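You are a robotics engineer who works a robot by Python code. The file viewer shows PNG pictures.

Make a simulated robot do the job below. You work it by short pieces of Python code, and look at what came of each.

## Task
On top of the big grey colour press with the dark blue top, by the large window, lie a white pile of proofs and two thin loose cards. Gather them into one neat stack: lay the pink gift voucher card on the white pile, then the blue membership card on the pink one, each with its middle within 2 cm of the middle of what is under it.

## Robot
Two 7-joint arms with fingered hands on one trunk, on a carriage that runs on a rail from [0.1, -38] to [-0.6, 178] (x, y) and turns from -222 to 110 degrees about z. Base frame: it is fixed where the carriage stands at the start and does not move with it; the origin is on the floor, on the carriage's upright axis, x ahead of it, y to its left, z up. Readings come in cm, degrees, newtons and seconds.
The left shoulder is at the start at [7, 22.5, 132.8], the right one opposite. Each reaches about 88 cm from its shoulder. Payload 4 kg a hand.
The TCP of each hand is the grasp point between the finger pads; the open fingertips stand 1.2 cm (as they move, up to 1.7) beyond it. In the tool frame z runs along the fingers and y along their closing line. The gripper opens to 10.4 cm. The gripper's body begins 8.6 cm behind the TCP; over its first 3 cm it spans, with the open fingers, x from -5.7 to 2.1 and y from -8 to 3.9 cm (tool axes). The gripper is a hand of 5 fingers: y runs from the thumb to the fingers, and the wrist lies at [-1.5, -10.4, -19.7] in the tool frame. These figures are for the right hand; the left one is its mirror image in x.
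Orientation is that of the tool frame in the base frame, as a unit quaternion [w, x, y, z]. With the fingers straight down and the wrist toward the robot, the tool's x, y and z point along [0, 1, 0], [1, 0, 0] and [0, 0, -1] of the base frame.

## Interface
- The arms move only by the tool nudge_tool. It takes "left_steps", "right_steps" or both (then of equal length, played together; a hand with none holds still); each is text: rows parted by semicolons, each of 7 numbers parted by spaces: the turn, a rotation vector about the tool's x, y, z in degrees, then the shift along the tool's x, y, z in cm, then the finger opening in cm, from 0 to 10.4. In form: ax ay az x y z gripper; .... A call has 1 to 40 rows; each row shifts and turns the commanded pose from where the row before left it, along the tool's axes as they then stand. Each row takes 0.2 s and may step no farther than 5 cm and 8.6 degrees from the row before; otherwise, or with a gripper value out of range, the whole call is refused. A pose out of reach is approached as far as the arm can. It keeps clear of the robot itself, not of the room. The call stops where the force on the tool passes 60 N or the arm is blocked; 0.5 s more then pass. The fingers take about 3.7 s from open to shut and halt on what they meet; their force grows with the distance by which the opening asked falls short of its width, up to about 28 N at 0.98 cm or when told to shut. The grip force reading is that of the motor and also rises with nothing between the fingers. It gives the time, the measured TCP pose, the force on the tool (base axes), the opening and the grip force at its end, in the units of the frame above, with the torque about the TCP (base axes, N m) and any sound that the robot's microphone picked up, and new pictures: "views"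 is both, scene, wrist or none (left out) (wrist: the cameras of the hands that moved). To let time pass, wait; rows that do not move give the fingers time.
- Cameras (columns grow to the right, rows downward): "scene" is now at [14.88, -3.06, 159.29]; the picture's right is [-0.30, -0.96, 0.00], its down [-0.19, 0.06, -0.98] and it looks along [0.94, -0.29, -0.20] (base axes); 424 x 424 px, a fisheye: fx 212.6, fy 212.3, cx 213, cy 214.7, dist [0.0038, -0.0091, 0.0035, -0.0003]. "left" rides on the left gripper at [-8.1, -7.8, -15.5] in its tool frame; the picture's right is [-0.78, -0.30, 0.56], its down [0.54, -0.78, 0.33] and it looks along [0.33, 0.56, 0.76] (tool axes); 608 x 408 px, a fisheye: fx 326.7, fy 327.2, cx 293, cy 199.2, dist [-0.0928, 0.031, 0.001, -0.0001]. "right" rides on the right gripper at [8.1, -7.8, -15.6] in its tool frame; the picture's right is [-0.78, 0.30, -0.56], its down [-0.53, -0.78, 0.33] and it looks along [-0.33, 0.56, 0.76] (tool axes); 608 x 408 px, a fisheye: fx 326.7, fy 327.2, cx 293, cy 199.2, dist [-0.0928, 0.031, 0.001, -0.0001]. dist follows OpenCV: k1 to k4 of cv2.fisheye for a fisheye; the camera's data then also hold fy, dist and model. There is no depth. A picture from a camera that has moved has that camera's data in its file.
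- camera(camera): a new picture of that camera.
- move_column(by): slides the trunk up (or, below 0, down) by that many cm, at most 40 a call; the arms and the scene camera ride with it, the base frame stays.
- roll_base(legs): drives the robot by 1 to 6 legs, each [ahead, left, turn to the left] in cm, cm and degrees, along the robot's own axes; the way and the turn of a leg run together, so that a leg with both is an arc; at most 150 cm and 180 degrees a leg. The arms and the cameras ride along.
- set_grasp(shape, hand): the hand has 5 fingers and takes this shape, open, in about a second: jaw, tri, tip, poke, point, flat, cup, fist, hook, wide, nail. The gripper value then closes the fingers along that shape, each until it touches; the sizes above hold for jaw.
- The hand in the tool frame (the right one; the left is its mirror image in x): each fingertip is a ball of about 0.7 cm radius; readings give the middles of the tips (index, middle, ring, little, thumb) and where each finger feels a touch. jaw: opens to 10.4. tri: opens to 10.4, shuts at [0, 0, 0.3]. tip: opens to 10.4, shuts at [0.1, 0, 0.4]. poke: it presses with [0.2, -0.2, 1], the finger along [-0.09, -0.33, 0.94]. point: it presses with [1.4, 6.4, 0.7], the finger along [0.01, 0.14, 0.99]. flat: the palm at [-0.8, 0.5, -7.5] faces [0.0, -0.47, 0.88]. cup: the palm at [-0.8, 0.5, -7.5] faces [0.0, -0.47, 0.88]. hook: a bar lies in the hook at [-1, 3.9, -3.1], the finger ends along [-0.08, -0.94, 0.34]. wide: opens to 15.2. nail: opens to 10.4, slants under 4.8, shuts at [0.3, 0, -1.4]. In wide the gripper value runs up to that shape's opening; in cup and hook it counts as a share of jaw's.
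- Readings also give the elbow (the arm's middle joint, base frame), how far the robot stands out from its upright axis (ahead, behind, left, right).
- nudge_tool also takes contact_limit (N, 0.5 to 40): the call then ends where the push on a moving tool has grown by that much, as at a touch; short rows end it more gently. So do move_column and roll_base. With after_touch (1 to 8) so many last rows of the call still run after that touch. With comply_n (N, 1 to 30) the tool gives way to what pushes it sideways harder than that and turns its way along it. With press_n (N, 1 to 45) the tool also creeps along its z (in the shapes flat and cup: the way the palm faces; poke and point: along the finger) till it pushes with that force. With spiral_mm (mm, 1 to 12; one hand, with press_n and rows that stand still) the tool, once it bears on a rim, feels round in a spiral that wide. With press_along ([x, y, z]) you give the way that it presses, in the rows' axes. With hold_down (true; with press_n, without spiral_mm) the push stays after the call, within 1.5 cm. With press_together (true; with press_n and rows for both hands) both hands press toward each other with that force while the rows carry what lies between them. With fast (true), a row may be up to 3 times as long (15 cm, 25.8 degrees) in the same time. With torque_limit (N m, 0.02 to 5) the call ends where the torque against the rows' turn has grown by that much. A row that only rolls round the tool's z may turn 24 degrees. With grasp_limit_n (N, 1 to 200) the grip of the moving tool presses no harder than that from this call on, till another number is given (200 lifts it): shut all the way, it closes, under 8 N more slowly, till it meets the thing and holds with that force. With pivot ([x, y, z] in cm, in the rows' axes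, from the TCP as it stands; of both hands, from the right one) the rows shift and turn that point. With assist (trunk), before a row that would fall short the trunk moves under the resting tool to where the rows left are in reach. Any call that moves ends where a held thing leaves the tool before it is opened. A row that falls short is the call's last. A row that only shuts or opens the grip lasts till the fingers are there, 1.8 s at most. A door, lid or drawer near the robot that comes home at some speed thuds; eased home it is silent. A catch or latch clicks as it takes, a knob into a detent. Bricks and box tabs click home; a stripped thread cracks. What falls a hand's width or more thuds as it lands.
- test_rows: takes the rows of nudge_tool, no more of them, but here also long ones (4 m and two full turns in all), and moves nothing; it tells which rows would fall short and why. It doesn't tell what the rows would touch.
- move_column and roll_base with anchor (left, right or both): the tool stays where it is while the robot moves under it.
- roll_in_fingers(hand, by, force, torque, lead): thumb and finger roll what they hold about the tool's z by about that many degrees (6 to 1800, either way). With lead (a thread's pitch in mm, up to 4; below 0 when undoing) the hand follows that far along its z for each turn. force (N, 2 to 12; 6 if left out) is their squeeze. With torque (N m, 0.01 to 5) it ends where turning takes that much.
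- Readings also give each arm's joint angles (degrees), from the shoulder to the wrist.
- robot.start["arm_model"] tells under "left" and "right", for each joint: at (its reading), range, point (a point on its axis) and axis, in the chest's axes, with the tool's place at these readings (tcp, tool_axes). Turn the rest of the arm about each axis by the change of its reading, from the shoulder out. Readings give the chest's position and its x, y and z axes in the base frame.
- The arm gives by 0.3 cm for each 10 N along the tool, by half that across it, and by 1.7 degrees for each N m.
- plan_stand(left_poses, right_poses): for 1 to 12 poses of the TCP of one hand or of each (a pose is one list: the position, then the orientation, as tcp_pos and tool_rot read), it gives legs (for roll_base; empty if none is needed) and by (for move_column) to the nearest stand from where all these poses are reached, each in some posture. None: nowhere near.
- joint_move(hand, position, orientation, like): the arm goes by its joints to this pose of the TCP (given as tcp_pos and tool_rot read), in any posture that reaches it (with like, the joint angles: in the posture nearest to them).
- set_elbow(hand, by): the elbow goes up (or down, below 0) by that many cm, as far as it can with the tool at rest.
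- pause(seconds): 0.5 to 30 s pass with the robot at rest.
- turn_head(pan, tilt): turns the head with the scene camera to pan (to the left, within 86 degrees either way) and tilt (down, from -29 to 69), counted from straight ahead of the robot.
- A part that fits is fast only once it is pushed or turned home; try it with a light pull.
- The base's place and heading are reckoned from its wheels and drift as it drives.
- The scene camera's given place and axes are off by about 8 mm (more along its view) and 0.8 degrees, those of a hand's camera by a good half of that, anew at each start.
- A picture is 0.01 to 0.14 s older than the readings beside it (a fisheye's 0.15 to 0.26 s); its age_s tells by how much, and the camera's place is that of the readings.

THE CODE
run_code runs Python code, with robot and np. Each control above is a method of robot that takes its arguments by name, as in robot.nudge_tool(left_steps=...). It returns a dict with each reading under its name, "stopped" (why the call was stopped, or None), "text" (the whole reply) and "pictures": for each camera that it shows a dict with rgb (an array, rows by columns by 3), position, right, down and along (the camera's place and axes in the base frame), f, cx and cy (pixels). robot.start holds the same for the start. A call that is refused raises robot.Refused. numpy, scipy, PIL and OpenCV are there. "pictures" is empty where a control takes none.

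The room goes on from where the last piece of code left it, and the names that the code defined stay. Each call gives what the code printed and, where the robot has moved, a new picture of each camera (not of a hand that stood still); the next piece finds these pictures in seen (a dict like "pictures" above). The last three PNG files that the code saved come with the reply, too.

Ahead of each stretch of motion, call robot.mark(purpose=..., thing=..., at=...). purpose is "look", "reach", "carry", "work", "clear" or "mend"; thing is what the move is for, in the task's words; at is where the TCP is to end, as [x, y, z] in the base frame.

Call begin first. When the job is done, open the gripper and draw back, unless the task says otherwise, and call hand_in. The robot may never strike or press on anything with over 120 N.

Request:
begin()

```text
The code runs in /workdir/runs/start0.
clock: 0.0
left_tcp_pos: [52.11, -2.94, 140.28]
left_tool_rot: [0.0, 0.706, 0.708, -0.001]
left_force: [-0.3, -0.2, -0.6]
left_moment: [0.0, -0.02, 0.0]
left_finger_gap: 10.38
left_finger_force: 0.0
left_shape: jaw
left_fingertips: [[-0.58, 5.78, 0.33], [1.06, 5.86, 0.41], [2.81, 5.95, 0.09], [4.32, 5.68, -1.82], [-0.03, -5.85, 0.19]]
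left_joint angles: [132.1, 13.9, -95.0, 88.5, -84.9, 86.3, -105.7]
left_elbow: [32.0, 28.88, 155.17]
right_tcp_pos: [28.14, -42.64, 143.72]
right_tool_rot: [0.0, 0.707, 0.708, 0.0]
right_force: [-0.2, -0.3, 0.2]
right_moment: [0.0, 0.01, 0.0]
right_finger_gap: 10.4
right_finger_force: 0.0
right_shape: jaw
right_fingertips: [[0.59, 5.75, 0.27], [-1.09, 5.84, 0.34], [-2.76, 5.87, -0.01], [-4.38, 5.71, -1.88], [-0.02, -5.93, 0.15]]
right_joint angles: [59.3, 98.6, 5.5, 114.7, 110.1, -111.4, 27.3]
right_elbow: [3.53, -56.14, 136.95]
trunk travel left (down, up): [-82.3, 11.7]
robot x, y, heading: [-0.25, -0.28, -0.1]
stands out: [59.6, 22.8, 200.1, 63.1]
chest position: [0.02, -0.04, 132.81]
chest axes: [[1.0, 0.0, 0.0], [0.0, 1.0, 0.0], [0.0, 0.0, 1.0]]
head pan, tilt: [-17.2, 11.3]
at 0 s; pictures: scene, right, left
```

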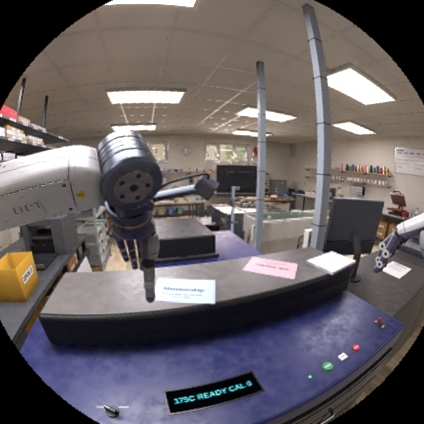

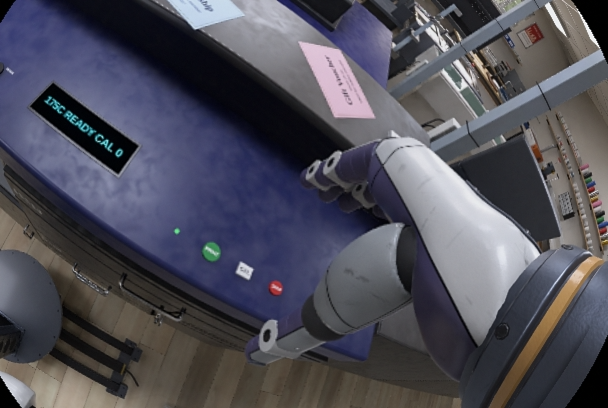

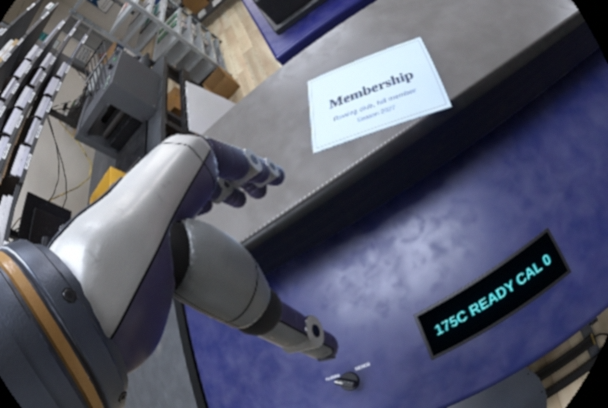

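```python
import numpy as np, cv2, json
from PIL import Image
s=robot.start
print(s.keys())
for k,p in s['pictures'].items():
    print(k,{a:(b if a!='rgb' else b.shape) for a,b in p.items()})
print(s['arm_model'])
for k,p in s['pictures'].items():
    Image.fromarray(p['rgb']).resize((p['rgb'].shape[1]*3,p['rgb'].shape[0]*3),Image.LANCZOS).save(f'{k}0.png')
```

```text
dict_keys(['stopped', 'text', 'clock', 'left_tcp_pos', 'left_tool_rot', 'left_force', 'left_moment', 'left_finger_gap', 'left_finger_force', 'left_shape', 'left_fingertips', 'left_joint angles', 'left_elbow', 'right_tcp_pos', 'right_tool_rot', 'right_force', 'right_moment', 'right_finger_gap', 'right_finger_force', 'right_shape', 'right_fingertips', 'right_joint angles', 'right_elbow', 'trunk travel left (down, up)', 'robot x, y, heading', 'stands out', 'chest position', 'chest axes', 'head pan, tilt', 'pictures', 'arm_model'])
scene {'position': array([ 14.88,  -3.06, 159.29]), 'right': array([-0.296 , -0.9552,  0.    ]), 'down': array([-0.1873,  0.058 , -0.9806]), 'along': array([ 0.9367, -0.2902, -0.196 ]), 'f': 212.6, 'cx': 213.0, 'cy': 214.7, 'fy': 212.3, 'dist': array([ 0.0038, -0.0091,  0.0035, -0.0003]), 'model': 'fisheye', 'age_s': 0.187, 'rgb': (424, 424, 3)}
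right {'position': array([ 20.37, -34.56, 159.23]), 'right': array([ 0.2948, -0.7764,  0.557 ]), 'down': array([-0.7771, -0.534 , -0.3332]), 'along': array([ 0.5561, -0.3347, -0.7608]), 'f': 326.7, 'cx': 293.0, 'cy': 199.2, 'fy': 327.2, 'dist': array([-0.0928,  0.031 ,  0.001 , -0.0001]), 'model': 'fisheye', 'age_s': 0.205, 'rgb': (408, 608, 3)}
left {'position': array([ 44.21, -11.1 , 155.77]), 'right': array([-0.2944, -0.7783, -0.5546]), 'down': array([-0.7777,  0.5324, -0.3342]), 'along': array([ 0.5553,  0.333 , -0.7621]), 'f': 326.7, 'cx': 293.0, 'cy': 199.2, 'fy': 327.2, 'dist': array([-0.0928,  0.031 ,  0.001 , -0.0001]), 'model': 'fisheye', 'age_s': 0.198, 'rgb': (408, 608, 3)}
{'left': {'at': [132.13, 13.89, -95.01, 88.49, -84.95, 86.35, -105.7], 'range': [[-66.0, 170.0], [-23.0, 147.0], [-147.0, 147.0], [2.0, 144.0], [-164.0, 164.0], [-115.0, 115.0], [-172.0, 172.0]], 'point': [[7.0, 15.5, 0.0], [7.0, 22.5, 0.0], [14.34, 24.95, 6.64], [31.94, 28.73, 22.33], [35.98, 19.43, 24.79], [41.53, -1.47, 27.24], [44.84, -1.47, 22.85]], 'axis': [[0.0, -1.0, 0.0], [-0.6709, 0.0, 0.7416], [-0.7199, -0.2401, -0.6512], [0.6527, 0.0848, -0.7528], [-0.2549, 0.9604, -0.1128], [0.7681, 0.272, 0.5797], [-0.6024, 0.0002, 0.7982]], 'slides': [False, False, False, False, False, False, False], 'tcp': [51.99, -2.98, 7.53], 'tool_axes': [[-0.001, 1.0, -0.001], [1.0, 0.001, 0.0008], [0.0008, -0.001, -1.0]]}, 'right': {'at': [59.29, 98.63, 5.54, 114.71, 110.15, -111.42, 27.27], 'range': [[-66.0, 170.0], [-23.0, 147.0], [-147.0, 147.0], [2.0, 144.0], [-164.0, 164.0], [-115.0, 115.0], [-172.0, 172.0]], 'point': [[7.0, -15.5, 0.0], [7.0, -22.5, 0.0], [5.68, -32.58, 0.78], [3.46, -56.09, 4.41], [8.1, -53.5, 13.4], [17.7, -44.22, 30.58], [21.01, -44.23, 26.19]], 'axis': [[0.0, -1.0, 0.0], [-0.5106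, 0.0, -0.8598], [-0.129, -0.9887, 0.0766], [-0.8954, 0.1493, 0.4195], [0.4411, 0.4264, 0.7897], [0.3657, -0.889, 0.2758], [0.6019, -0.0002, -0.7986]], 'slides': [False, False, False, False, False, False, False], 'tcp': [28.15, -42.73, 10.86], 'tool_axes': [[0.0002, 1.0, 0.0], [1.0, -0.0002, 0.0001], [0.0001, 0.0, -1.0]]}}
at 0 s; pictures: scene0.png, right0.png, left0.png
```

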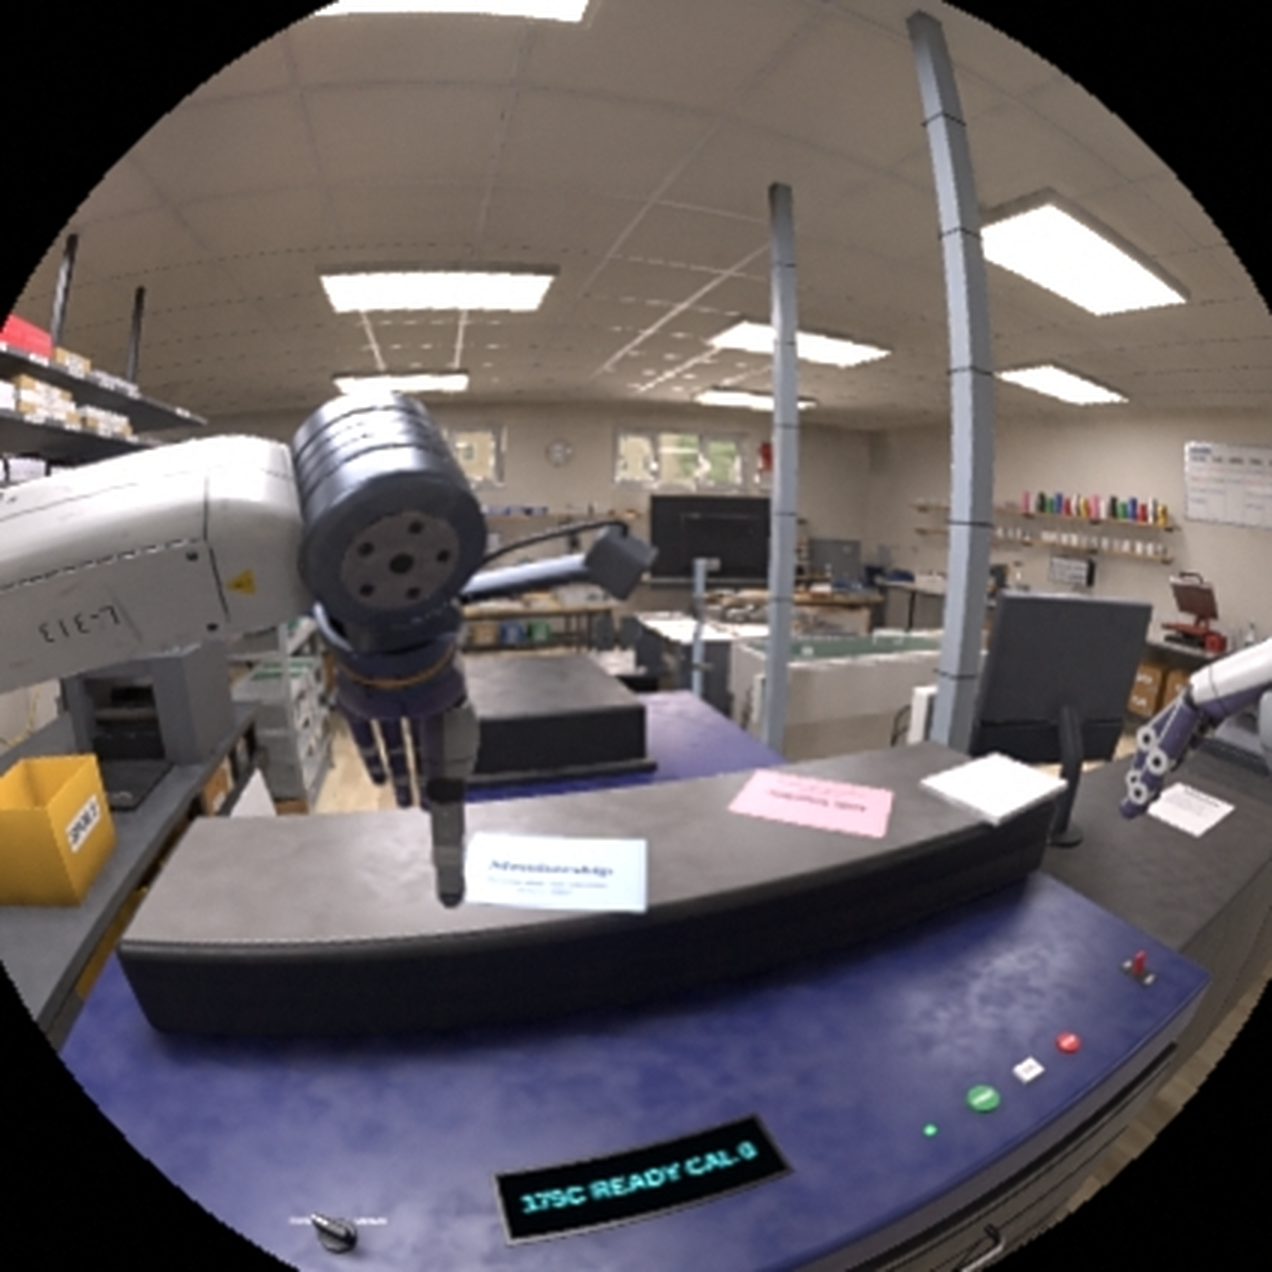

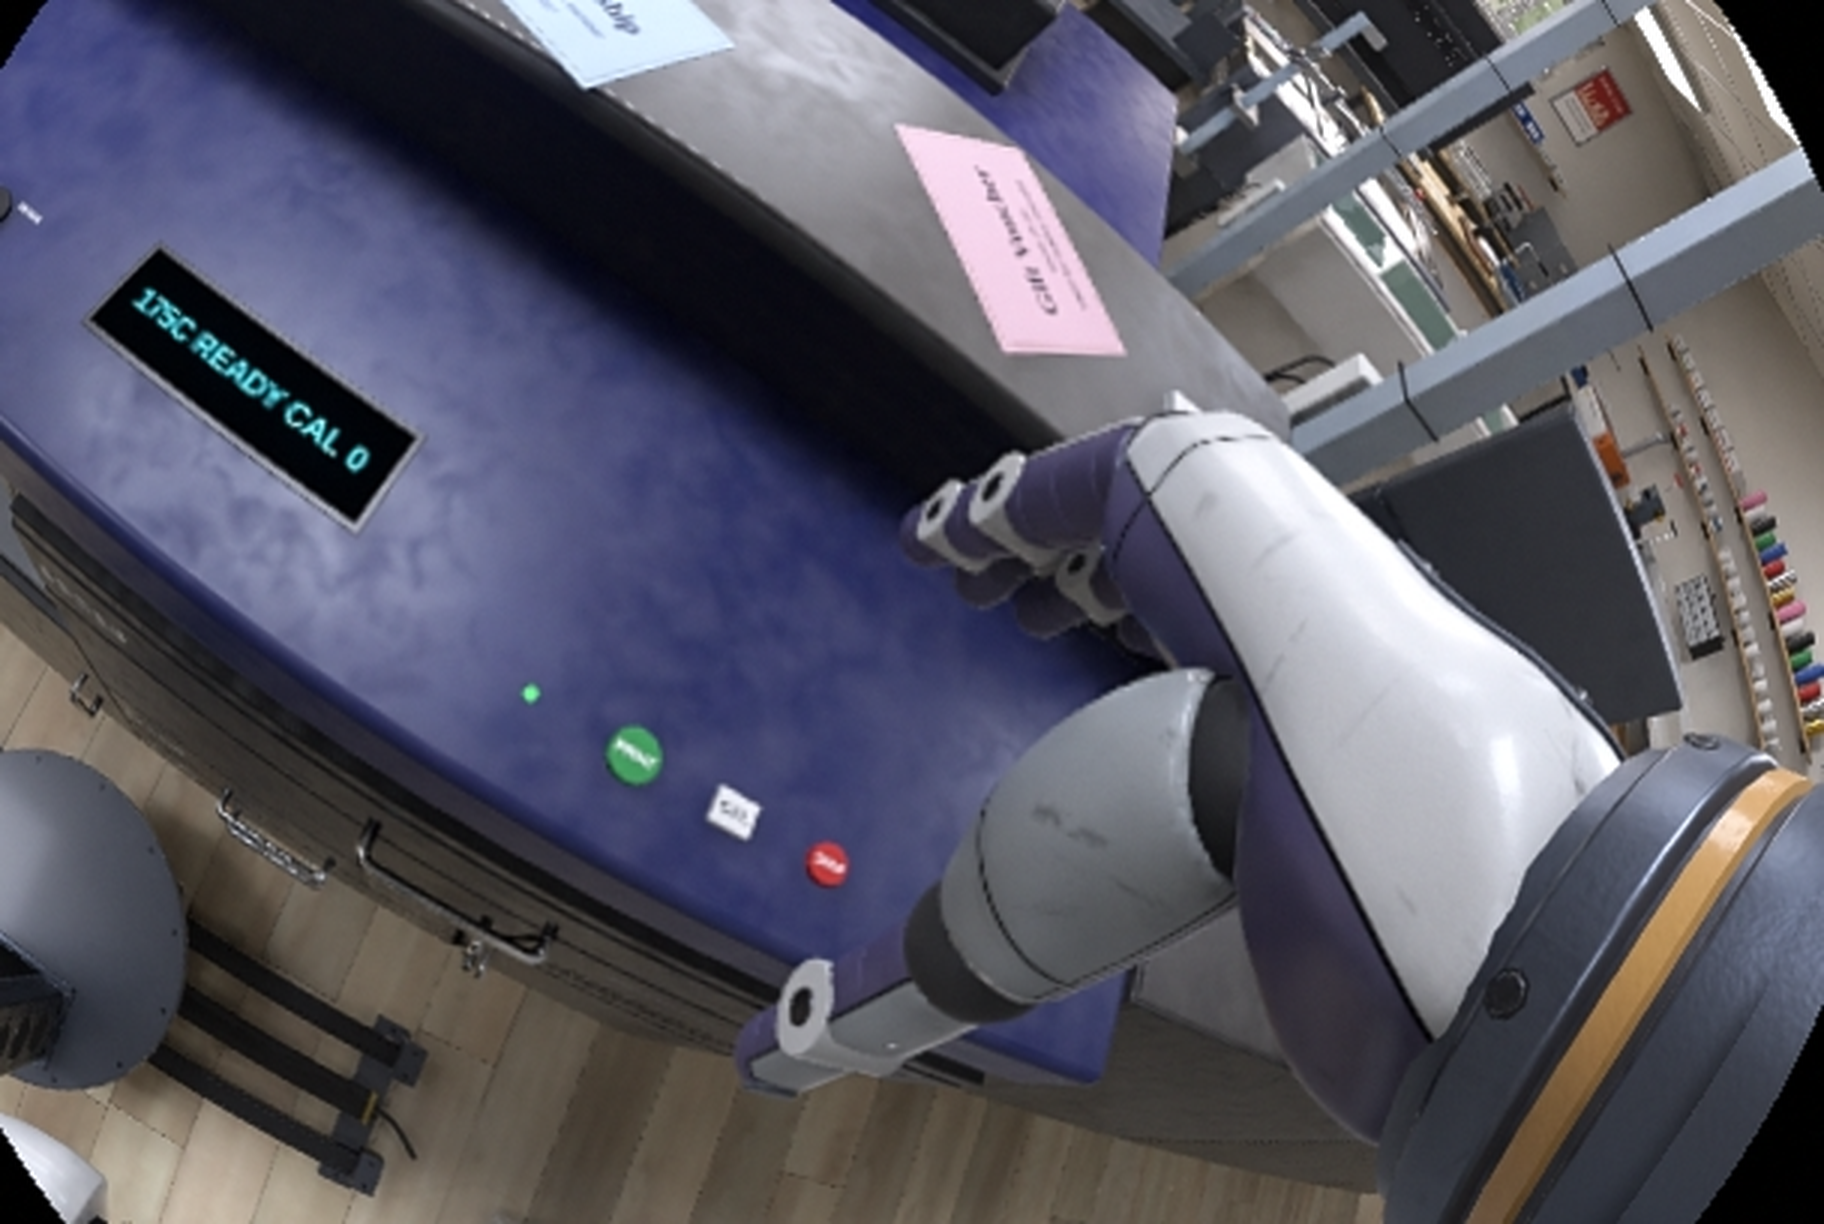

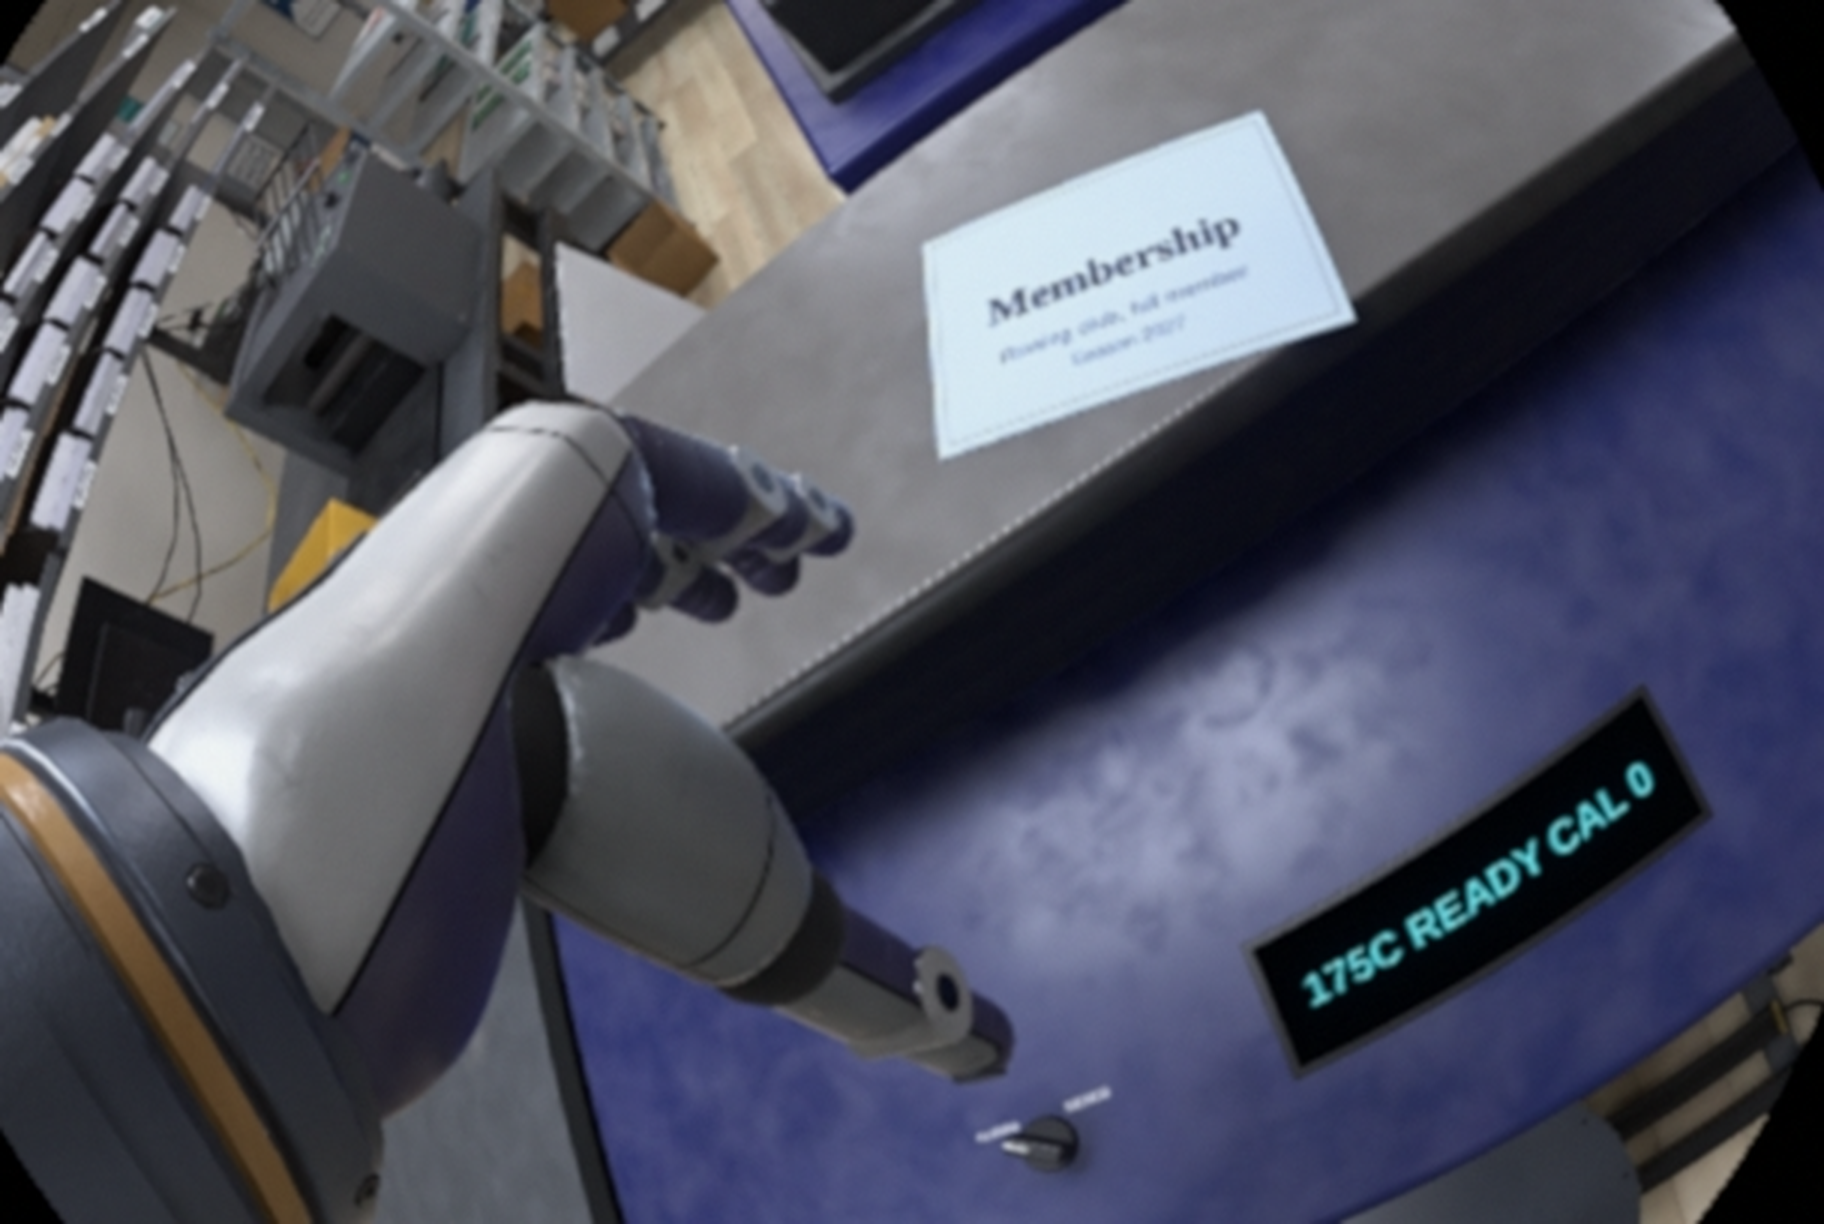

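```python
from scipy.spatial.transform import Rotation as Rot
from scipy.optimize import least_squares
def camR(p): 
    M=np.array([p['right'],p['down'],p['along']],float).T
    u,_,vt=np.linalg.svd(M); return u@vt
def ray(p,uv):
    uv=np.atleast_2d(np.array(uv,float))
    x=(uv[:,0]-p['cx'])/p['f']; y=(uv[:,1]-p['cy'])/p['fy']
    td=np.hypot(x,y); k=p['dist']; t=td.copy()
    for _ in range(20):
        f=t*(1+k[0]*t**2+k[1]*t**4+k[2]*t**6+k[3]*t**8)-td
        d=1+3*k[0]*t**2+5*k[1]*t**4+7*k[2]*t**6+9*k[3]*t**8
        t-=f/d
    s_=np.sin(t)/np.maximum(td,1e-9)
    d=np.c_[x*s_,y*s_,np.cos(t)]
    return d@camR(p).T
def proj(p,X):
    X=np.atleast_2d(np.array(X,float)); c=(X-p['position'])@camR(p)
    r=np.hypot(c[:,0],c[:,1]); t=np.arctan2(r,c[:,2]); k=p['dist']
    td=t*(1+k[0]*t**2+k[1]*t**4+k[2]*t**6+k[3]*t**8)
    s_=td/np.maximum(r,1e-9)
    return np.c_[p['cx']+p['f']*c[:,0]*s_,p['cy']+p['fy']*c[:,1]*s_]
def onz(p,uv,z):
    d=ray(p,uv); t=(z-p['position'][2])/d[:,2]
    return p['position']+d*t[:,None]
def tri(obs):
    A=np.zeros((3,3));b=np.zeros(3);L=[]
    for p,uv in obs:
        d=ray(p,uv)[0];M=np.eye(3)-np.outer(d,d);A+=M;b+=M@p['position'];L.append((M,p['position']))
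    X=np.linalg.solve(A,b)
    return X,[round(float(np.linalg.norm(M@(X-o))),2) for M,o in L]
np.set_printoptions(precision=2,suppress=True)
P=s['pictures'];S,R_,L_=P['scene'],P['right'],P['left']
u3=lambda a:(np.array(a,float)+0.5)/3-0.5
print('blue near right',tri([(S,u3([646,911])),(R_,u3([587,88])),(L_,u3([1357,320]))]))
print('blue far right',tri([(S,u3([646,839])),(R_,u3([735,46])),(L_,u3([1260,111]))]))
print('blue far left',tri([(S,u3([470,832])),(L_,u3([921,244]))]))
print('pink near left',tri([(S,u3([728,808])),(R_,u3([895,124]))]))
print('pink far left',tri([(S,u3([759,769])),(R_,u3([1022,148]))]))
print('pink far right',tri([(S,u3([894,791])),(R_,u3([1127,354]))]))
print('pink near right',tri([(S,u3([885,837])),(R_,u3([1002,353]))]))
print('disp',tri([(S,u3([494,1174])),(R_,u3([160,241])),(L_,u3([1241,946]))]))
print('disp',tri([(S,u3([757,1113])),(R_,u3([427,436])),(L_,u3([1645,683]))]))
print('disp',tri([(S,u3([795,1170])),(R_,u3([357,533])),(L_,u3([1714,814]))]))
print('disp',tri([(S,u3([508,1245])),(R_,u3([82,320])),(L_,u3([1298,1080]))]))
print('green',tri([(S,u3([983,1098])),(R_,u3([635,755]))]))
def topview(p,z,x0,x1,y0,y1,sc=10):
    # up = +x, left = +y
    xs=np.arange(x1,x0,-1/sc);ys=np.arange(y1,y0,-1/sc)
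    Y,X=np.meshgrid(ys,xs)
    uv=proj(p,np.c_[X.ravel(),Y.ravel(),np.full(X.size,z)]).astype(np.float32)
    im=cv2.remap(p['rgb'],uv[:,0].reshape(X.shape),uv[:,1].reshape(X.shape),cv2.INTER_CUBIC)
    return im
def grid(im,x0,x1,y0,y1,sc=10,step=5):
    im=im.copy()
    ov=im.copy()
    for x in np.arange(np.ceil(x0/step)*step,x1,step):
        r=int(round((x1-x)*sc));cv2.line(ov,(0,r),(im.shape[1],r),(0,255,0),1)
    for y in np.arange(np.ceil(y0/step)*step,y1,step):
        c=int(round((y1-y)*sc));cv2.line(ov,(c,0),(c,im.shape[0]),(0,255,0),1)
    im=cv2.addWeighted(im,0.75,ov,0.25,0)
    for x in np.arange(np.ceil(x0/step)*step,x1,step):
        r=int(round((x1-x)*sc));cv2.putText(im,f'{x:g}',(2,r-2),0,0.4,(255,255,0),1)
    for y in np.arange(np.ceil(y0/step)*step,y1,step):
        c=int(round((y1-y)*sc));cv2.putText(im,f'{y:g}',(c+2,12),0,0.4,(255,255,0),1)
    return im
```

```text
blue near right (array([ 67.87, -20.73, 120.43]), [0.73, 0.33, 0.69])
blue far right (array([ 81.8 , -25.33, 120.82]), [0.74, 0.02, 0.75])
blue far left (array([ 93.53,  -4.47, 117.81]), [1.25, 1.25])
pink near left (array([ 88.24, -38.73, 119.74]), [0.13, 0.13])
pink far left (array([ 99.23, -49.28, 119.92]), [0.17, 0.17])
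pink far right (array([ 83.47, -64.67, 119.88]), [0.07, 0.07])
pink near right (array([ 71.75, -53.73, 120.22]), [0.05, 0.05])
disp (array([ 49.53,  -0.45, 105.52]), [0.76, 0.73, 0.74])
disp (array([ 49.34, -25.92, 106.18]), [0.82, 0.46, 0.8])
disp (array([ 41.41, -25.91, 106.25]), [0.72, 0.43, 0.72])
disp (array([ 41.42,  -0.5 , 105.73]), [0.76, 0.7, 0.78])
green (array([ 39.77, -47.03, 105.21]), [0.31, 0.31])
at 0 s; pictures: none, as the robot has not moved
```

```python
B=(25,115,-100,40)
for k,p in P.items():
    Image.fromarray(grid(topview(p,120.3,*B),*B)).save(f'top_{k}.png')
```

```text
at 0 s; pictures: top_scene.png, top_right.png, top_left.png
```

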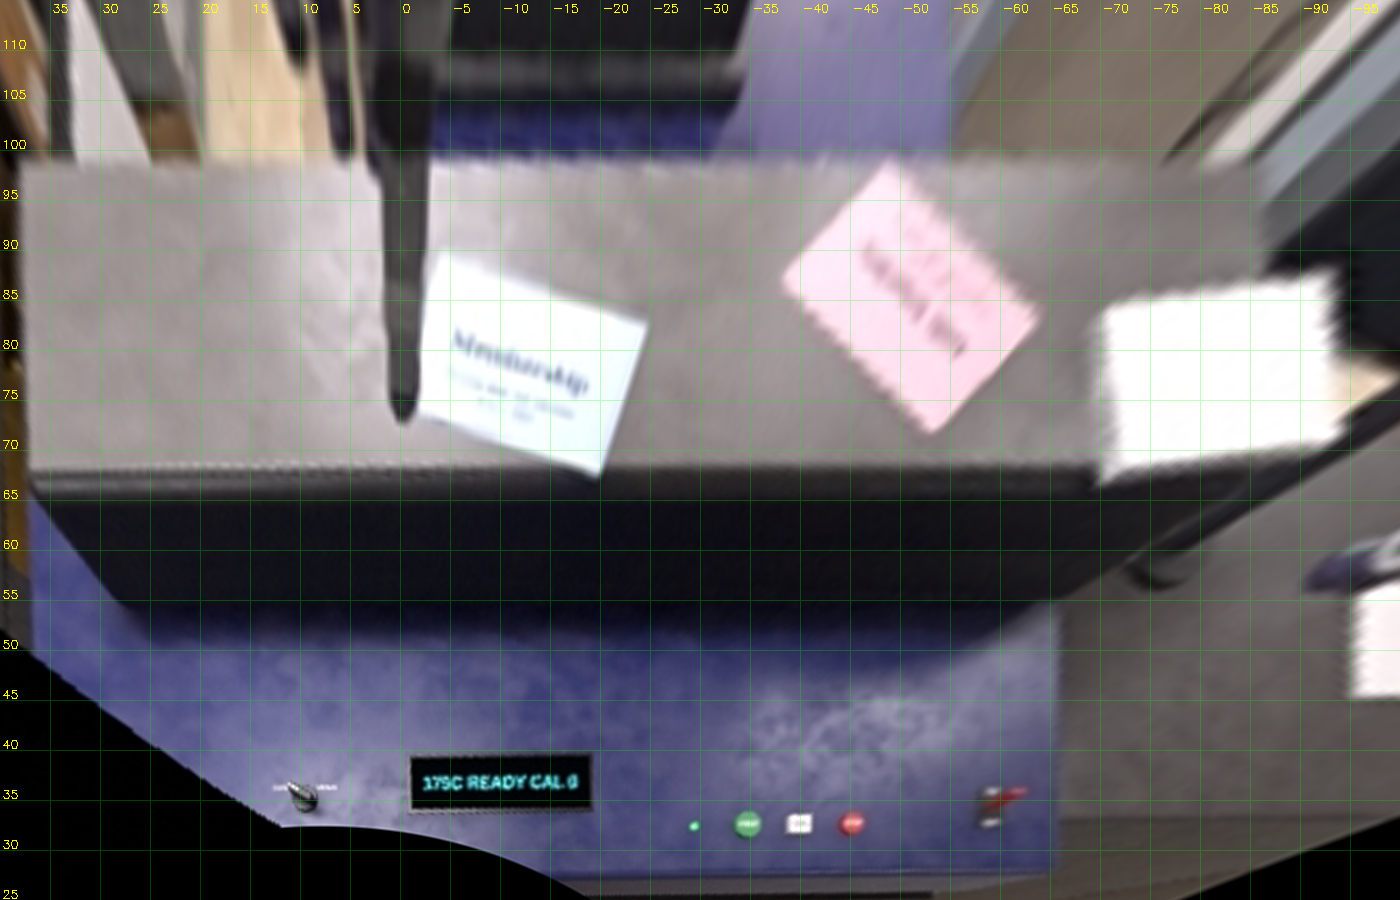

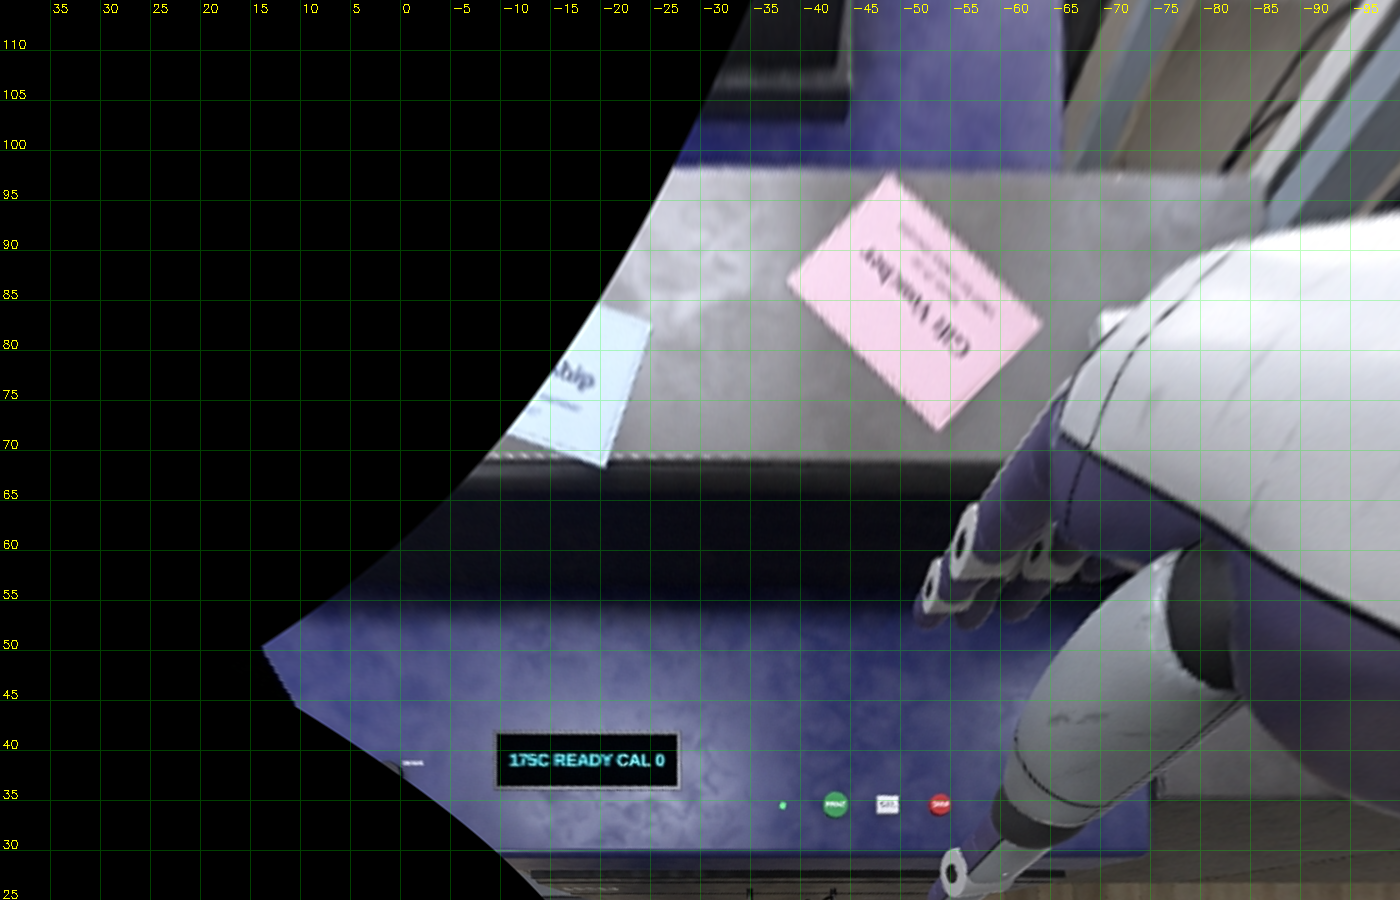

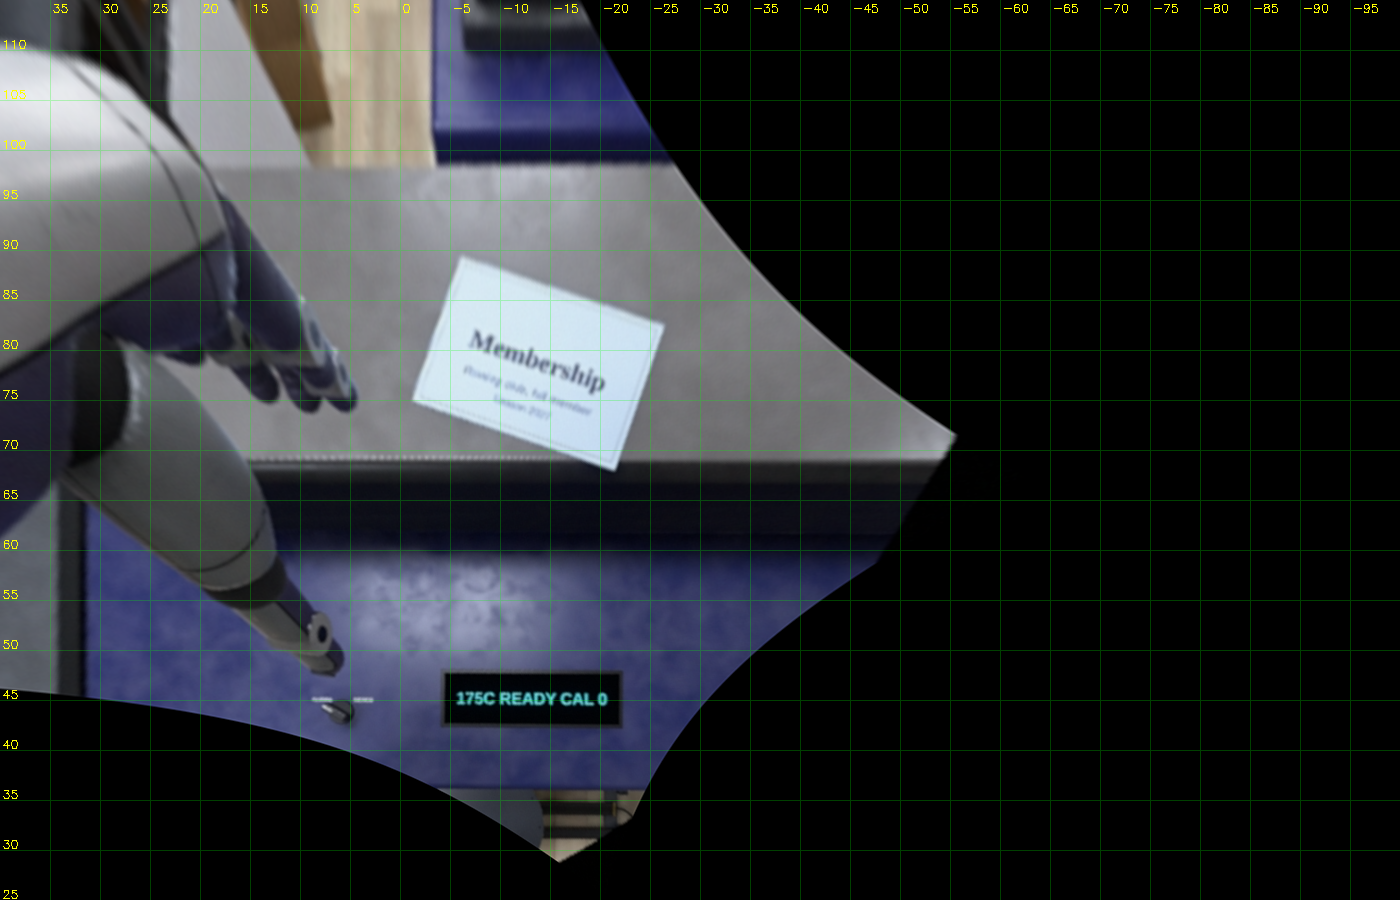

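```python
robot.mark(purpose="look",thing="white pile of proofs and the way along the rail",at=s['right_tcp_pos'])
r=robot.turn_head(pan=-55,tilt=25)
print(r['text'])
S1=r['pictures']['scene']
def big(p,name,k=3):
    Image.fromarray(p['rgb']).resize((p['rgb'].shape[1]*k,p['rgb'].shape[0]*k),Image.LANCZOS).save(name)
big(S1,'s1.png')
print({a:b for a,b in S1.items() if a!='rgb'})
```

```text
clock: 1.4
left_tcp_pos: [52.11, -2.94, 140.28]
left_tool_rot: [0.0, 0.706, 0.708, -0.001]
left_force: [0.5, 0.0, 0.1]
left_moment: [0.0, -0.02, -0.01]
left_finger_gap: 10.38
left_finger_force: 0.0
left_shape: jaw
left_fingertips: [[-0.58, 5.78, 0.33], [1.06, 5.86, 0.41], [2.81, 5.95, 0.09], [4.32, 5.68, -1.82], [-0.03, -5.85, 0.19]]
left_joint angles: [132.1, 13.9, -95.0, 88.5, -84.9, 86.3, -105.7]
left_elbow: [32.0, 28.88, 155.17]
right_tcp_pos: [28.13, -42.64, 143.72]
right_tool_rot: [0.0, 0.707, 0.708, 0.0]
right_force: [0.3, -0.2, 0.1]
right_moment: [-0.02, 0.0, 0.01]
right_finger_gap: 10.4
right_finger_force: 0.1
right_shape: jaw
right_fingertips: [[0.59, 5.75, 0.27], [-1.09, 5.84, 0.34], [-2.76, 5.87, -0.01], [-4.38, 5.71, -1.88], [-0.02, -5.93, 0.15]]
right_joint angles: [59.3, 98.6, 5.5, 114.7, 110.1, -111.4, 27.3]
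right_elbow: [3.53, -56.14, 136.95]
trunk travel left (down, up): [-82.3, 11.7]
robot x, y, heading: [-0.25, -0.28, -0.1]
stands out: [59.6, 22.8, 200.1, 63.1]
chest position: [0.02, -0.04, 132.8]
chest axes: [[1.0, 0.0, 0.0], [0.0, 1.0, 0.0], [0.0, 0.0, 1.0]]
head pan, tilt: [-54.9, 25.0]
{'position': array([ 10.85,  -8.31, 156.82]), 'right': array([-0.82, -0.58,  0.  ]), 'down': array([-0.24,  0.35, -0.91]), 'along': array([ 0.52, -0.74, -0.42]), 'f': 212.6, 'cx': 213.0, 'cy': 214.7, 'fy': 212.3, 'dist': array([ 0.  , -0.01,  0.  , -0.  ]), 'model': 'fisheye', 'age_s': 0.194}
at 1 s; pictures: scene, s1.png
```

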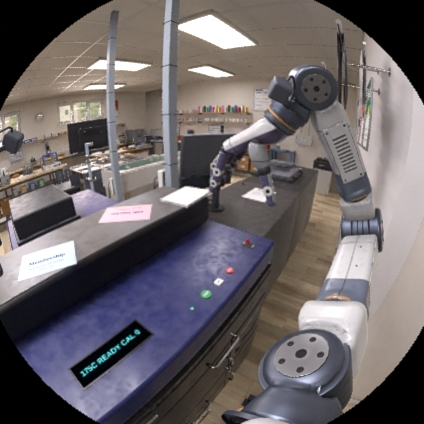

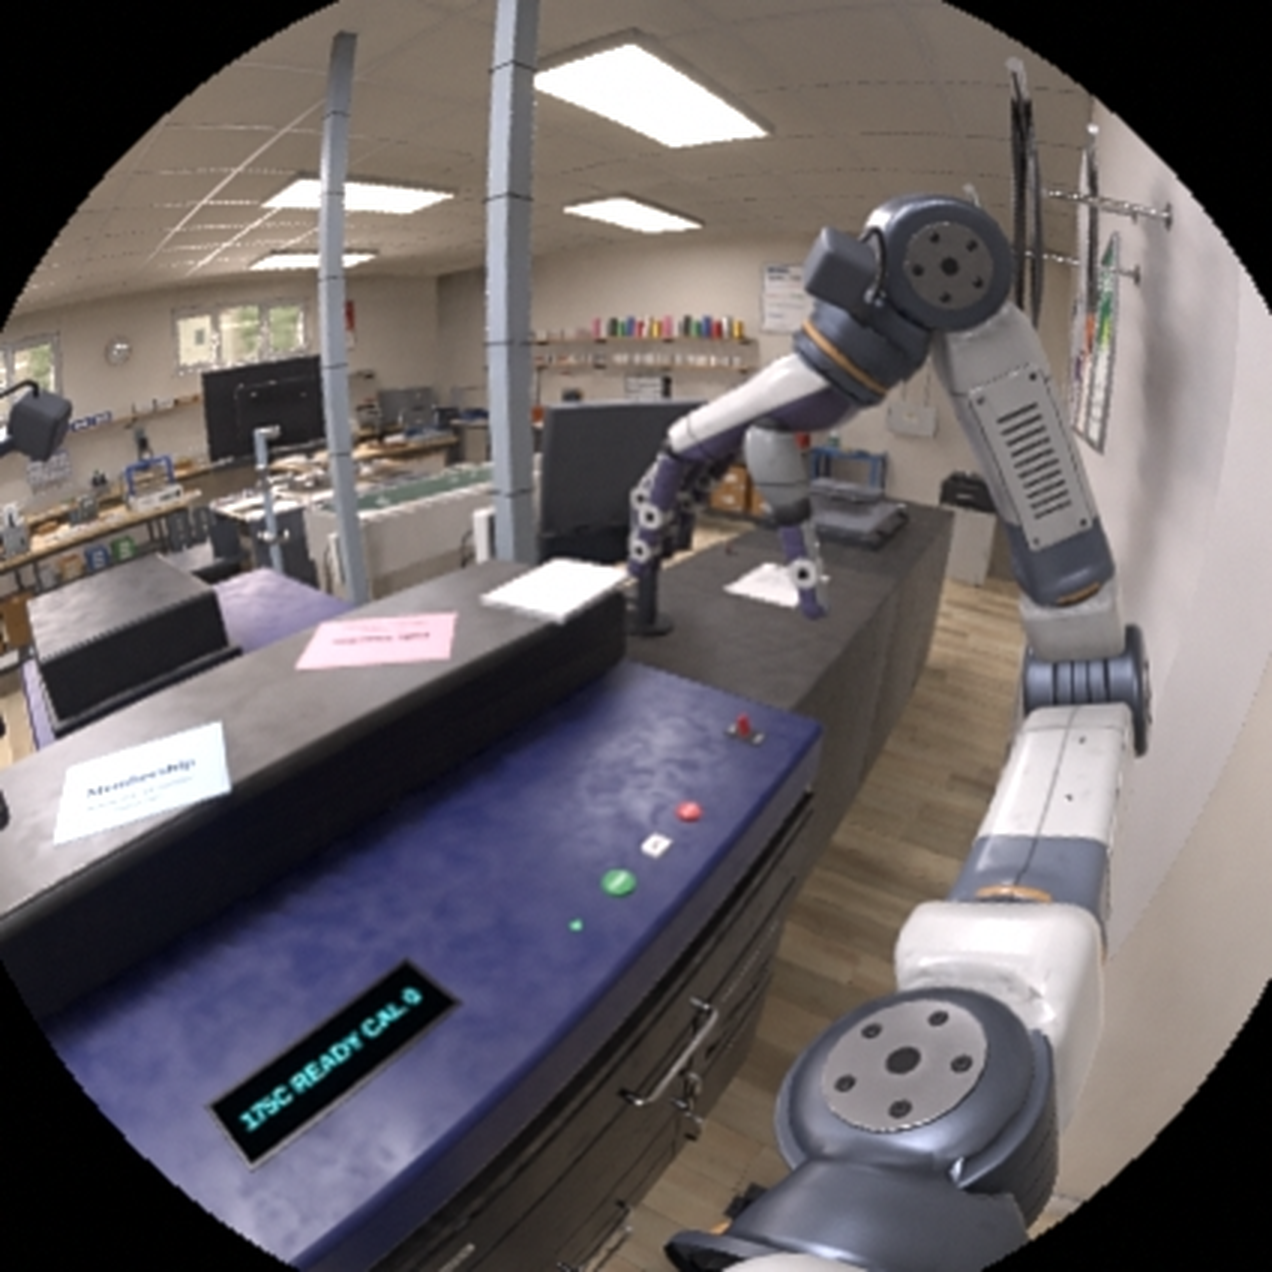

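```python
print('floor/wall',onz(S1,u3([[1060,1200],[1090,1200]]),0))
for nm,uv in dict(b1=[1167,215],b2=[1137,273],tip1=[1030,195],tip2=[1015,255],low=[1035,310],poster=[1103,452],poster2=[1075,440],wallfar=[1080,150]).items():
    d=ray(S1,u3(uv))[0];print(nm,d,np.degrees(np.arctan2(d[1],d[0])).round(1),np.degrees(np.arcsin(d[2])).round(1), S1['position']+d*((-25-S1['position'][0])/d[0]) if d[0]<0 else '')
AM=s['arm_model']
def fk(h,q):
    m=AM[h];T=np.eye(4);pts=[]
    for i in range(7):
        a=np.array(m['axis'][i]);a/=np.linalg.norm(a);p=np.array(m['point'][i])
        pts.append(T[:3,:3]@p+T[:3,3])
        Rm=Rot.from_rotvec(a*np.radians(q[i]-m['at'][i])).as_matrix()
        Ti=np.eye(4);Ti[:3,:3]=Rm;Ti[:3,3]=p-Rm@p;T=T@Ti
    return T[:3,:3]@np.array(m['tcp'])+T[:3,3],T[:3,:3]@np.array(m['tool_axes']).T,np.array(pts)
def q2R(q): return Rot.from_quat([q[1],q[2],q[3],q[0]]).as_matrix()
def R2q(M):
    q=Rot.from_matrix(M).as_quat();return [q[3],q[0],q[1],q[2]]
def ori(pitch,yaw=0,roll=0):
    # pitch: tool z below horizontal; fingers above, thumb below
    R0=np.array([[0,1,0],[0,0,1],[1,0,0]],float).T
    return Rot.from_euler('z',yaw,degrees=True).as_matrix()@Rot.from_euler('x',roll,degrees=True).as_matrix()@Rot.from_euler('y',pitch,degrees=True).as_matrix()@R0
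print(ori(90))
def ik(h,pos,Rm,q0,chest,w=0.02):
    rg=np.array(AM[h]['range'])
    def f(q):
        p,M,_=fk(h,q)
        return np.r_[p+chest-pos,np.degrees(Rot.from_matrix(M@Rm.T).as_rotvec())*0.5,w*(q-q0)]
    r=least_squares(f,np.clip(q0,rg[:,0]+.01,rg[:,1]-.01),bounds=(rg[:,0],rg[:,1]))
    return r.x,np.linalg.norm(r.fun[:6])
def interp(way,n=8):
    out=[]
    for (p0,R0),(p1,R1) in zip(way[:-1],way[1:]):
        rv=Rot.from_matrix(R0.T@R1).as_rotvec()
        for t in np.arange(1,n+1)/n: out.append((np.array(p0)*(1-t)+np.array(p1)*t,R0@Rot.from_rotvec(rv*t).as_matrix()))
    return out
chest=np.array([0,-38,142.8])
way=[([28.1,-80.6,153.7],ori(90)),([82,-53,127],ori(90,-15)),([82,-53,122],ori(90,-15)),([73,-53,122],ori(90,30)),([62,-50,128],ori(60,15)),([60,-48,121],ori(22,0)),([66,-48,121],ori(22,0)),([66,-48,129],ori(10,0)),([66,-81,129],ori(10,9)),([66,-81,123],ori(20,9))]
q=np.array(s['right_joint angles'])
for i,(p,M) in enumerate(interp(way)):
    q,e=ik('right',p,M,q,chest)
    if i%4==3: pts=fk('right',q)[2]+chest;print(p,q.round(0),round(e,2),'elbow',pts[3].round(0),'wrist',pts[5].round(0))
```

```text
floor/wall [[-59.03 -83.71   0.  ]
 [-67.84 -85.71   0.  ]]
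b1 [-0.17 -0.94  0.3 ] -100.3 17.5 [ -25.   -205.96  219.98]
b2 [-0.13 -0.97  0.21] -97.6 12.3 [ -25.   -277.89  216.1 ]
tip1 [ 0.03 -0.95  0.3 ] -88.4 17.5 
tip2 [ 0.05 -0.98  0.21] -87.0 12.2 
low [ 0.02 -0.99  0.14] -88.8 7.8 
poster [-0.1  -0.99 -0.05] -95.7 -2.9 [ -25.   -364.34  138.41]
poster2 [-0.06 -1.   -0.04] -93.2 -2.5 [ -25.   -653.08  128.8 ]
wallfar [-0.05 -0.93  0.37] -93.0 21.8 [ -25.   -692.82  431.26]
[[ 0.  1.  0.]
 [ 1.  0.  0.]
 [ 0.  0. -1.]]
[ 55.05 -66.8  140.35] [-20. 137.  28. 109. 101. -51.  55.] 0.03 elbow [ 17. -83. 166.] wrist [ 44. -67. 160.]
[ 82. -53. 127.] [-66. 147.  57.  79.  76. -46.  70.] 11.69 elbow [ 34. -78. 154.] wrist [ 60. -60. 147.]
[ 82.  -53.  124.5] [-66. 147.  54.  80.  75. -43.  73.] 12.2 elbow [ 34. -78. 154.] wrist [ 60. -61. 145.]
[ 82. -53. 122.] [-66. 147.  51.  81.  74. -41.  75.] 12.84 elbow [ 34. -78. 154.] wrist [ 60. -61. 144.]
[ 77.5 -53.  122. ] [-66. 147.  50.  81.  84. -32.  50.] 8.22 elbow [ 34. -78. 154.] wrist [ 60. -61. 143.]
[ 73. -53. 122.] [-66. 147.  49.  80. 109. -27.  10.] 4.7 elbow [ 34. -78. 154.] wrist [ 60. -62. 142.]
[ 67.5 -51.5 125. ] [-66. 143.  53.  96.  58. -28.  63.] 0.1 elbow [ 33. -80. 153.] wrist [ 54. -58. 141.]
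[ 62. -50. 128.] [-66. 136.  55. 118.  19. -48. 101.] 0.03 elbow [ 31. -83. 152.] wrist [ 44. -56. 140.]
[ 61.  -49.  124.5] [-66. 147.  38. 123. -11. -73. 132.] 2.13 elbow [ 34. -78. 153.] wrist [ 40. -55. 131.]
[ 60. -48. 121.] [-66. 147.  29. 126. -23. -87. 139.] 10.16 elbow [ 34. -78. 153.] wrist [ 37. -58. 129.]
[ 63. -48. 121.] [-66. 147.  31. 122. -22. -83. 140.] 10.48 elbow [ 34. -78. 153.] wrist [ 40. -58. 129.]
[ 66. -48. 121.] [-66. 147.  32. 118. -22. -78. 141.] 10.98 elbow [ 34. -78. 153.] wrist [ 42. -58. 129.]
[ 66. -48. 125.] [-66. 147.  33. 118. -25. -83. 139.] 9.96 elbow [ 34. -78. 153.] wrist [ 42. -58. 130.]
[ 66. -48. 129.] [-66. 147.  35. 117. -28. -88. 138.] 9.02 elbow [ 34. -78. 153.] wrist [ 43. -57. 130.]
[ 66.  -64.5 129. ] [-66. 147.  14. 107. -37. -96. 161.] 1.74 elbow [ 34. -79. 153.] wrist [ 44. -68. 124.]
[ 66. -81. 129.] [-66. 122.  16.  93. -64. -78. 172.] 1.88 elbow [ 24. -89. 148.] wrist [ 44. -85. 124.]
[ 66. -81. 126.] [-66. 122.  14.  94. -63. -75. 172.] 2.2 elbow [ 25. -89. 149.] wrist [ 44. -85. 123.]
[ 66. -81. 123.] [-66. 123.  12.  94. -61. -72. 172.] 2.62 elbow [ 25. -89. 149.] wrist [ 43. -85. 122.]
at 1 s; pictures: none, as the robot has not moved
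```

```python
robot.mark(purpose="reach",thing="pink gift voucher card",at=[28.1,-80.1,152.7])
r=robot.roll_base(legs=[[0,-37.5,0]])
print(r['stopped'],r['robot x, y, heading'])
S2=r['pictures']['scene']
if not r['stopped']:
    r=robot.move_column(by=9)
    print(r['stopped'])
    robot.mark(purpose="look",thing="pink gift voucher card and white pile",at=r['right_tcp_pos'])
    r=robot.turn_head(pan=-20,tilt=32)
    S3=r['pictures']['scene']
    big(S3,'s3.png')
print(r['text'])
```

```text
None [0.04, -37.78, 0.5]
None
clock: 8.5
left_tcp_pos: [52.19, -39.99, 149.25]
left_tool_rot: [0.001, 0.704, 0.711, 0.0]
left_force: [0.2, 0.5, 0.1]
left_moment: [-0.01, 0.03, 0.03]
left_finger_gap: 10.38
left_finger_force: 0.1
left_shape: jaw
left_fingertips: [[-0.58, 5.78, 0.33], [1.06, 5.86, 0.41], [2.81, 5.95, 0.09], [4.32, 5.68, -1.82], [-0.03, -5.85, 0.19]]
left_joint angles: [132.1, 13.9, -94.9, 88.5, -85.0, 86.4, -105.7]
left_elbow: [31.86, -8.27, 164.15]
right_tcp_pos: [28.73, -80.06, 152.7]
right_tool_rot: [-0.001, 0.704, 0.71, 0.0]
right_force: [-0.9, -0.1, 0.6]
right_moment: [-0.02, 0.02, -0.03]
right_finger_gap: 10.4
right_finger_force: 0.0
right_shape: jaw
right_fingertips: [[0.59, 5.75, 0.27], [-1.09, 5.84, 0.34], [-2.76, 5.87, -0.01], [-4.38, 5.71, -1.88], [-0.02, -5.93, 0.15]]
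right_joint angles: [59.1, 99.2, 5.4, 114.7, 110.4, -110.9, 27.1]
right_elbow: [3.88, -93.67, 146.18]
trunk travel left (down, up): [-91.3, 2.7]
robot x, y, heading: [0.04, -37.79, 0.5]
stands out: [59.6, 22.8, 237.7, 63.1]
chest position: [0.13, -37.47, 141.71]
chest axes: [[1.0, 0.0093, 0.0], [-0.0093, 1.0, 0.0], [0.0, 0.0, 1.0]]
head pan, tilt: [-20.0, 31.9]
at 9 s; pictures: scene, right, left, s3.png
```

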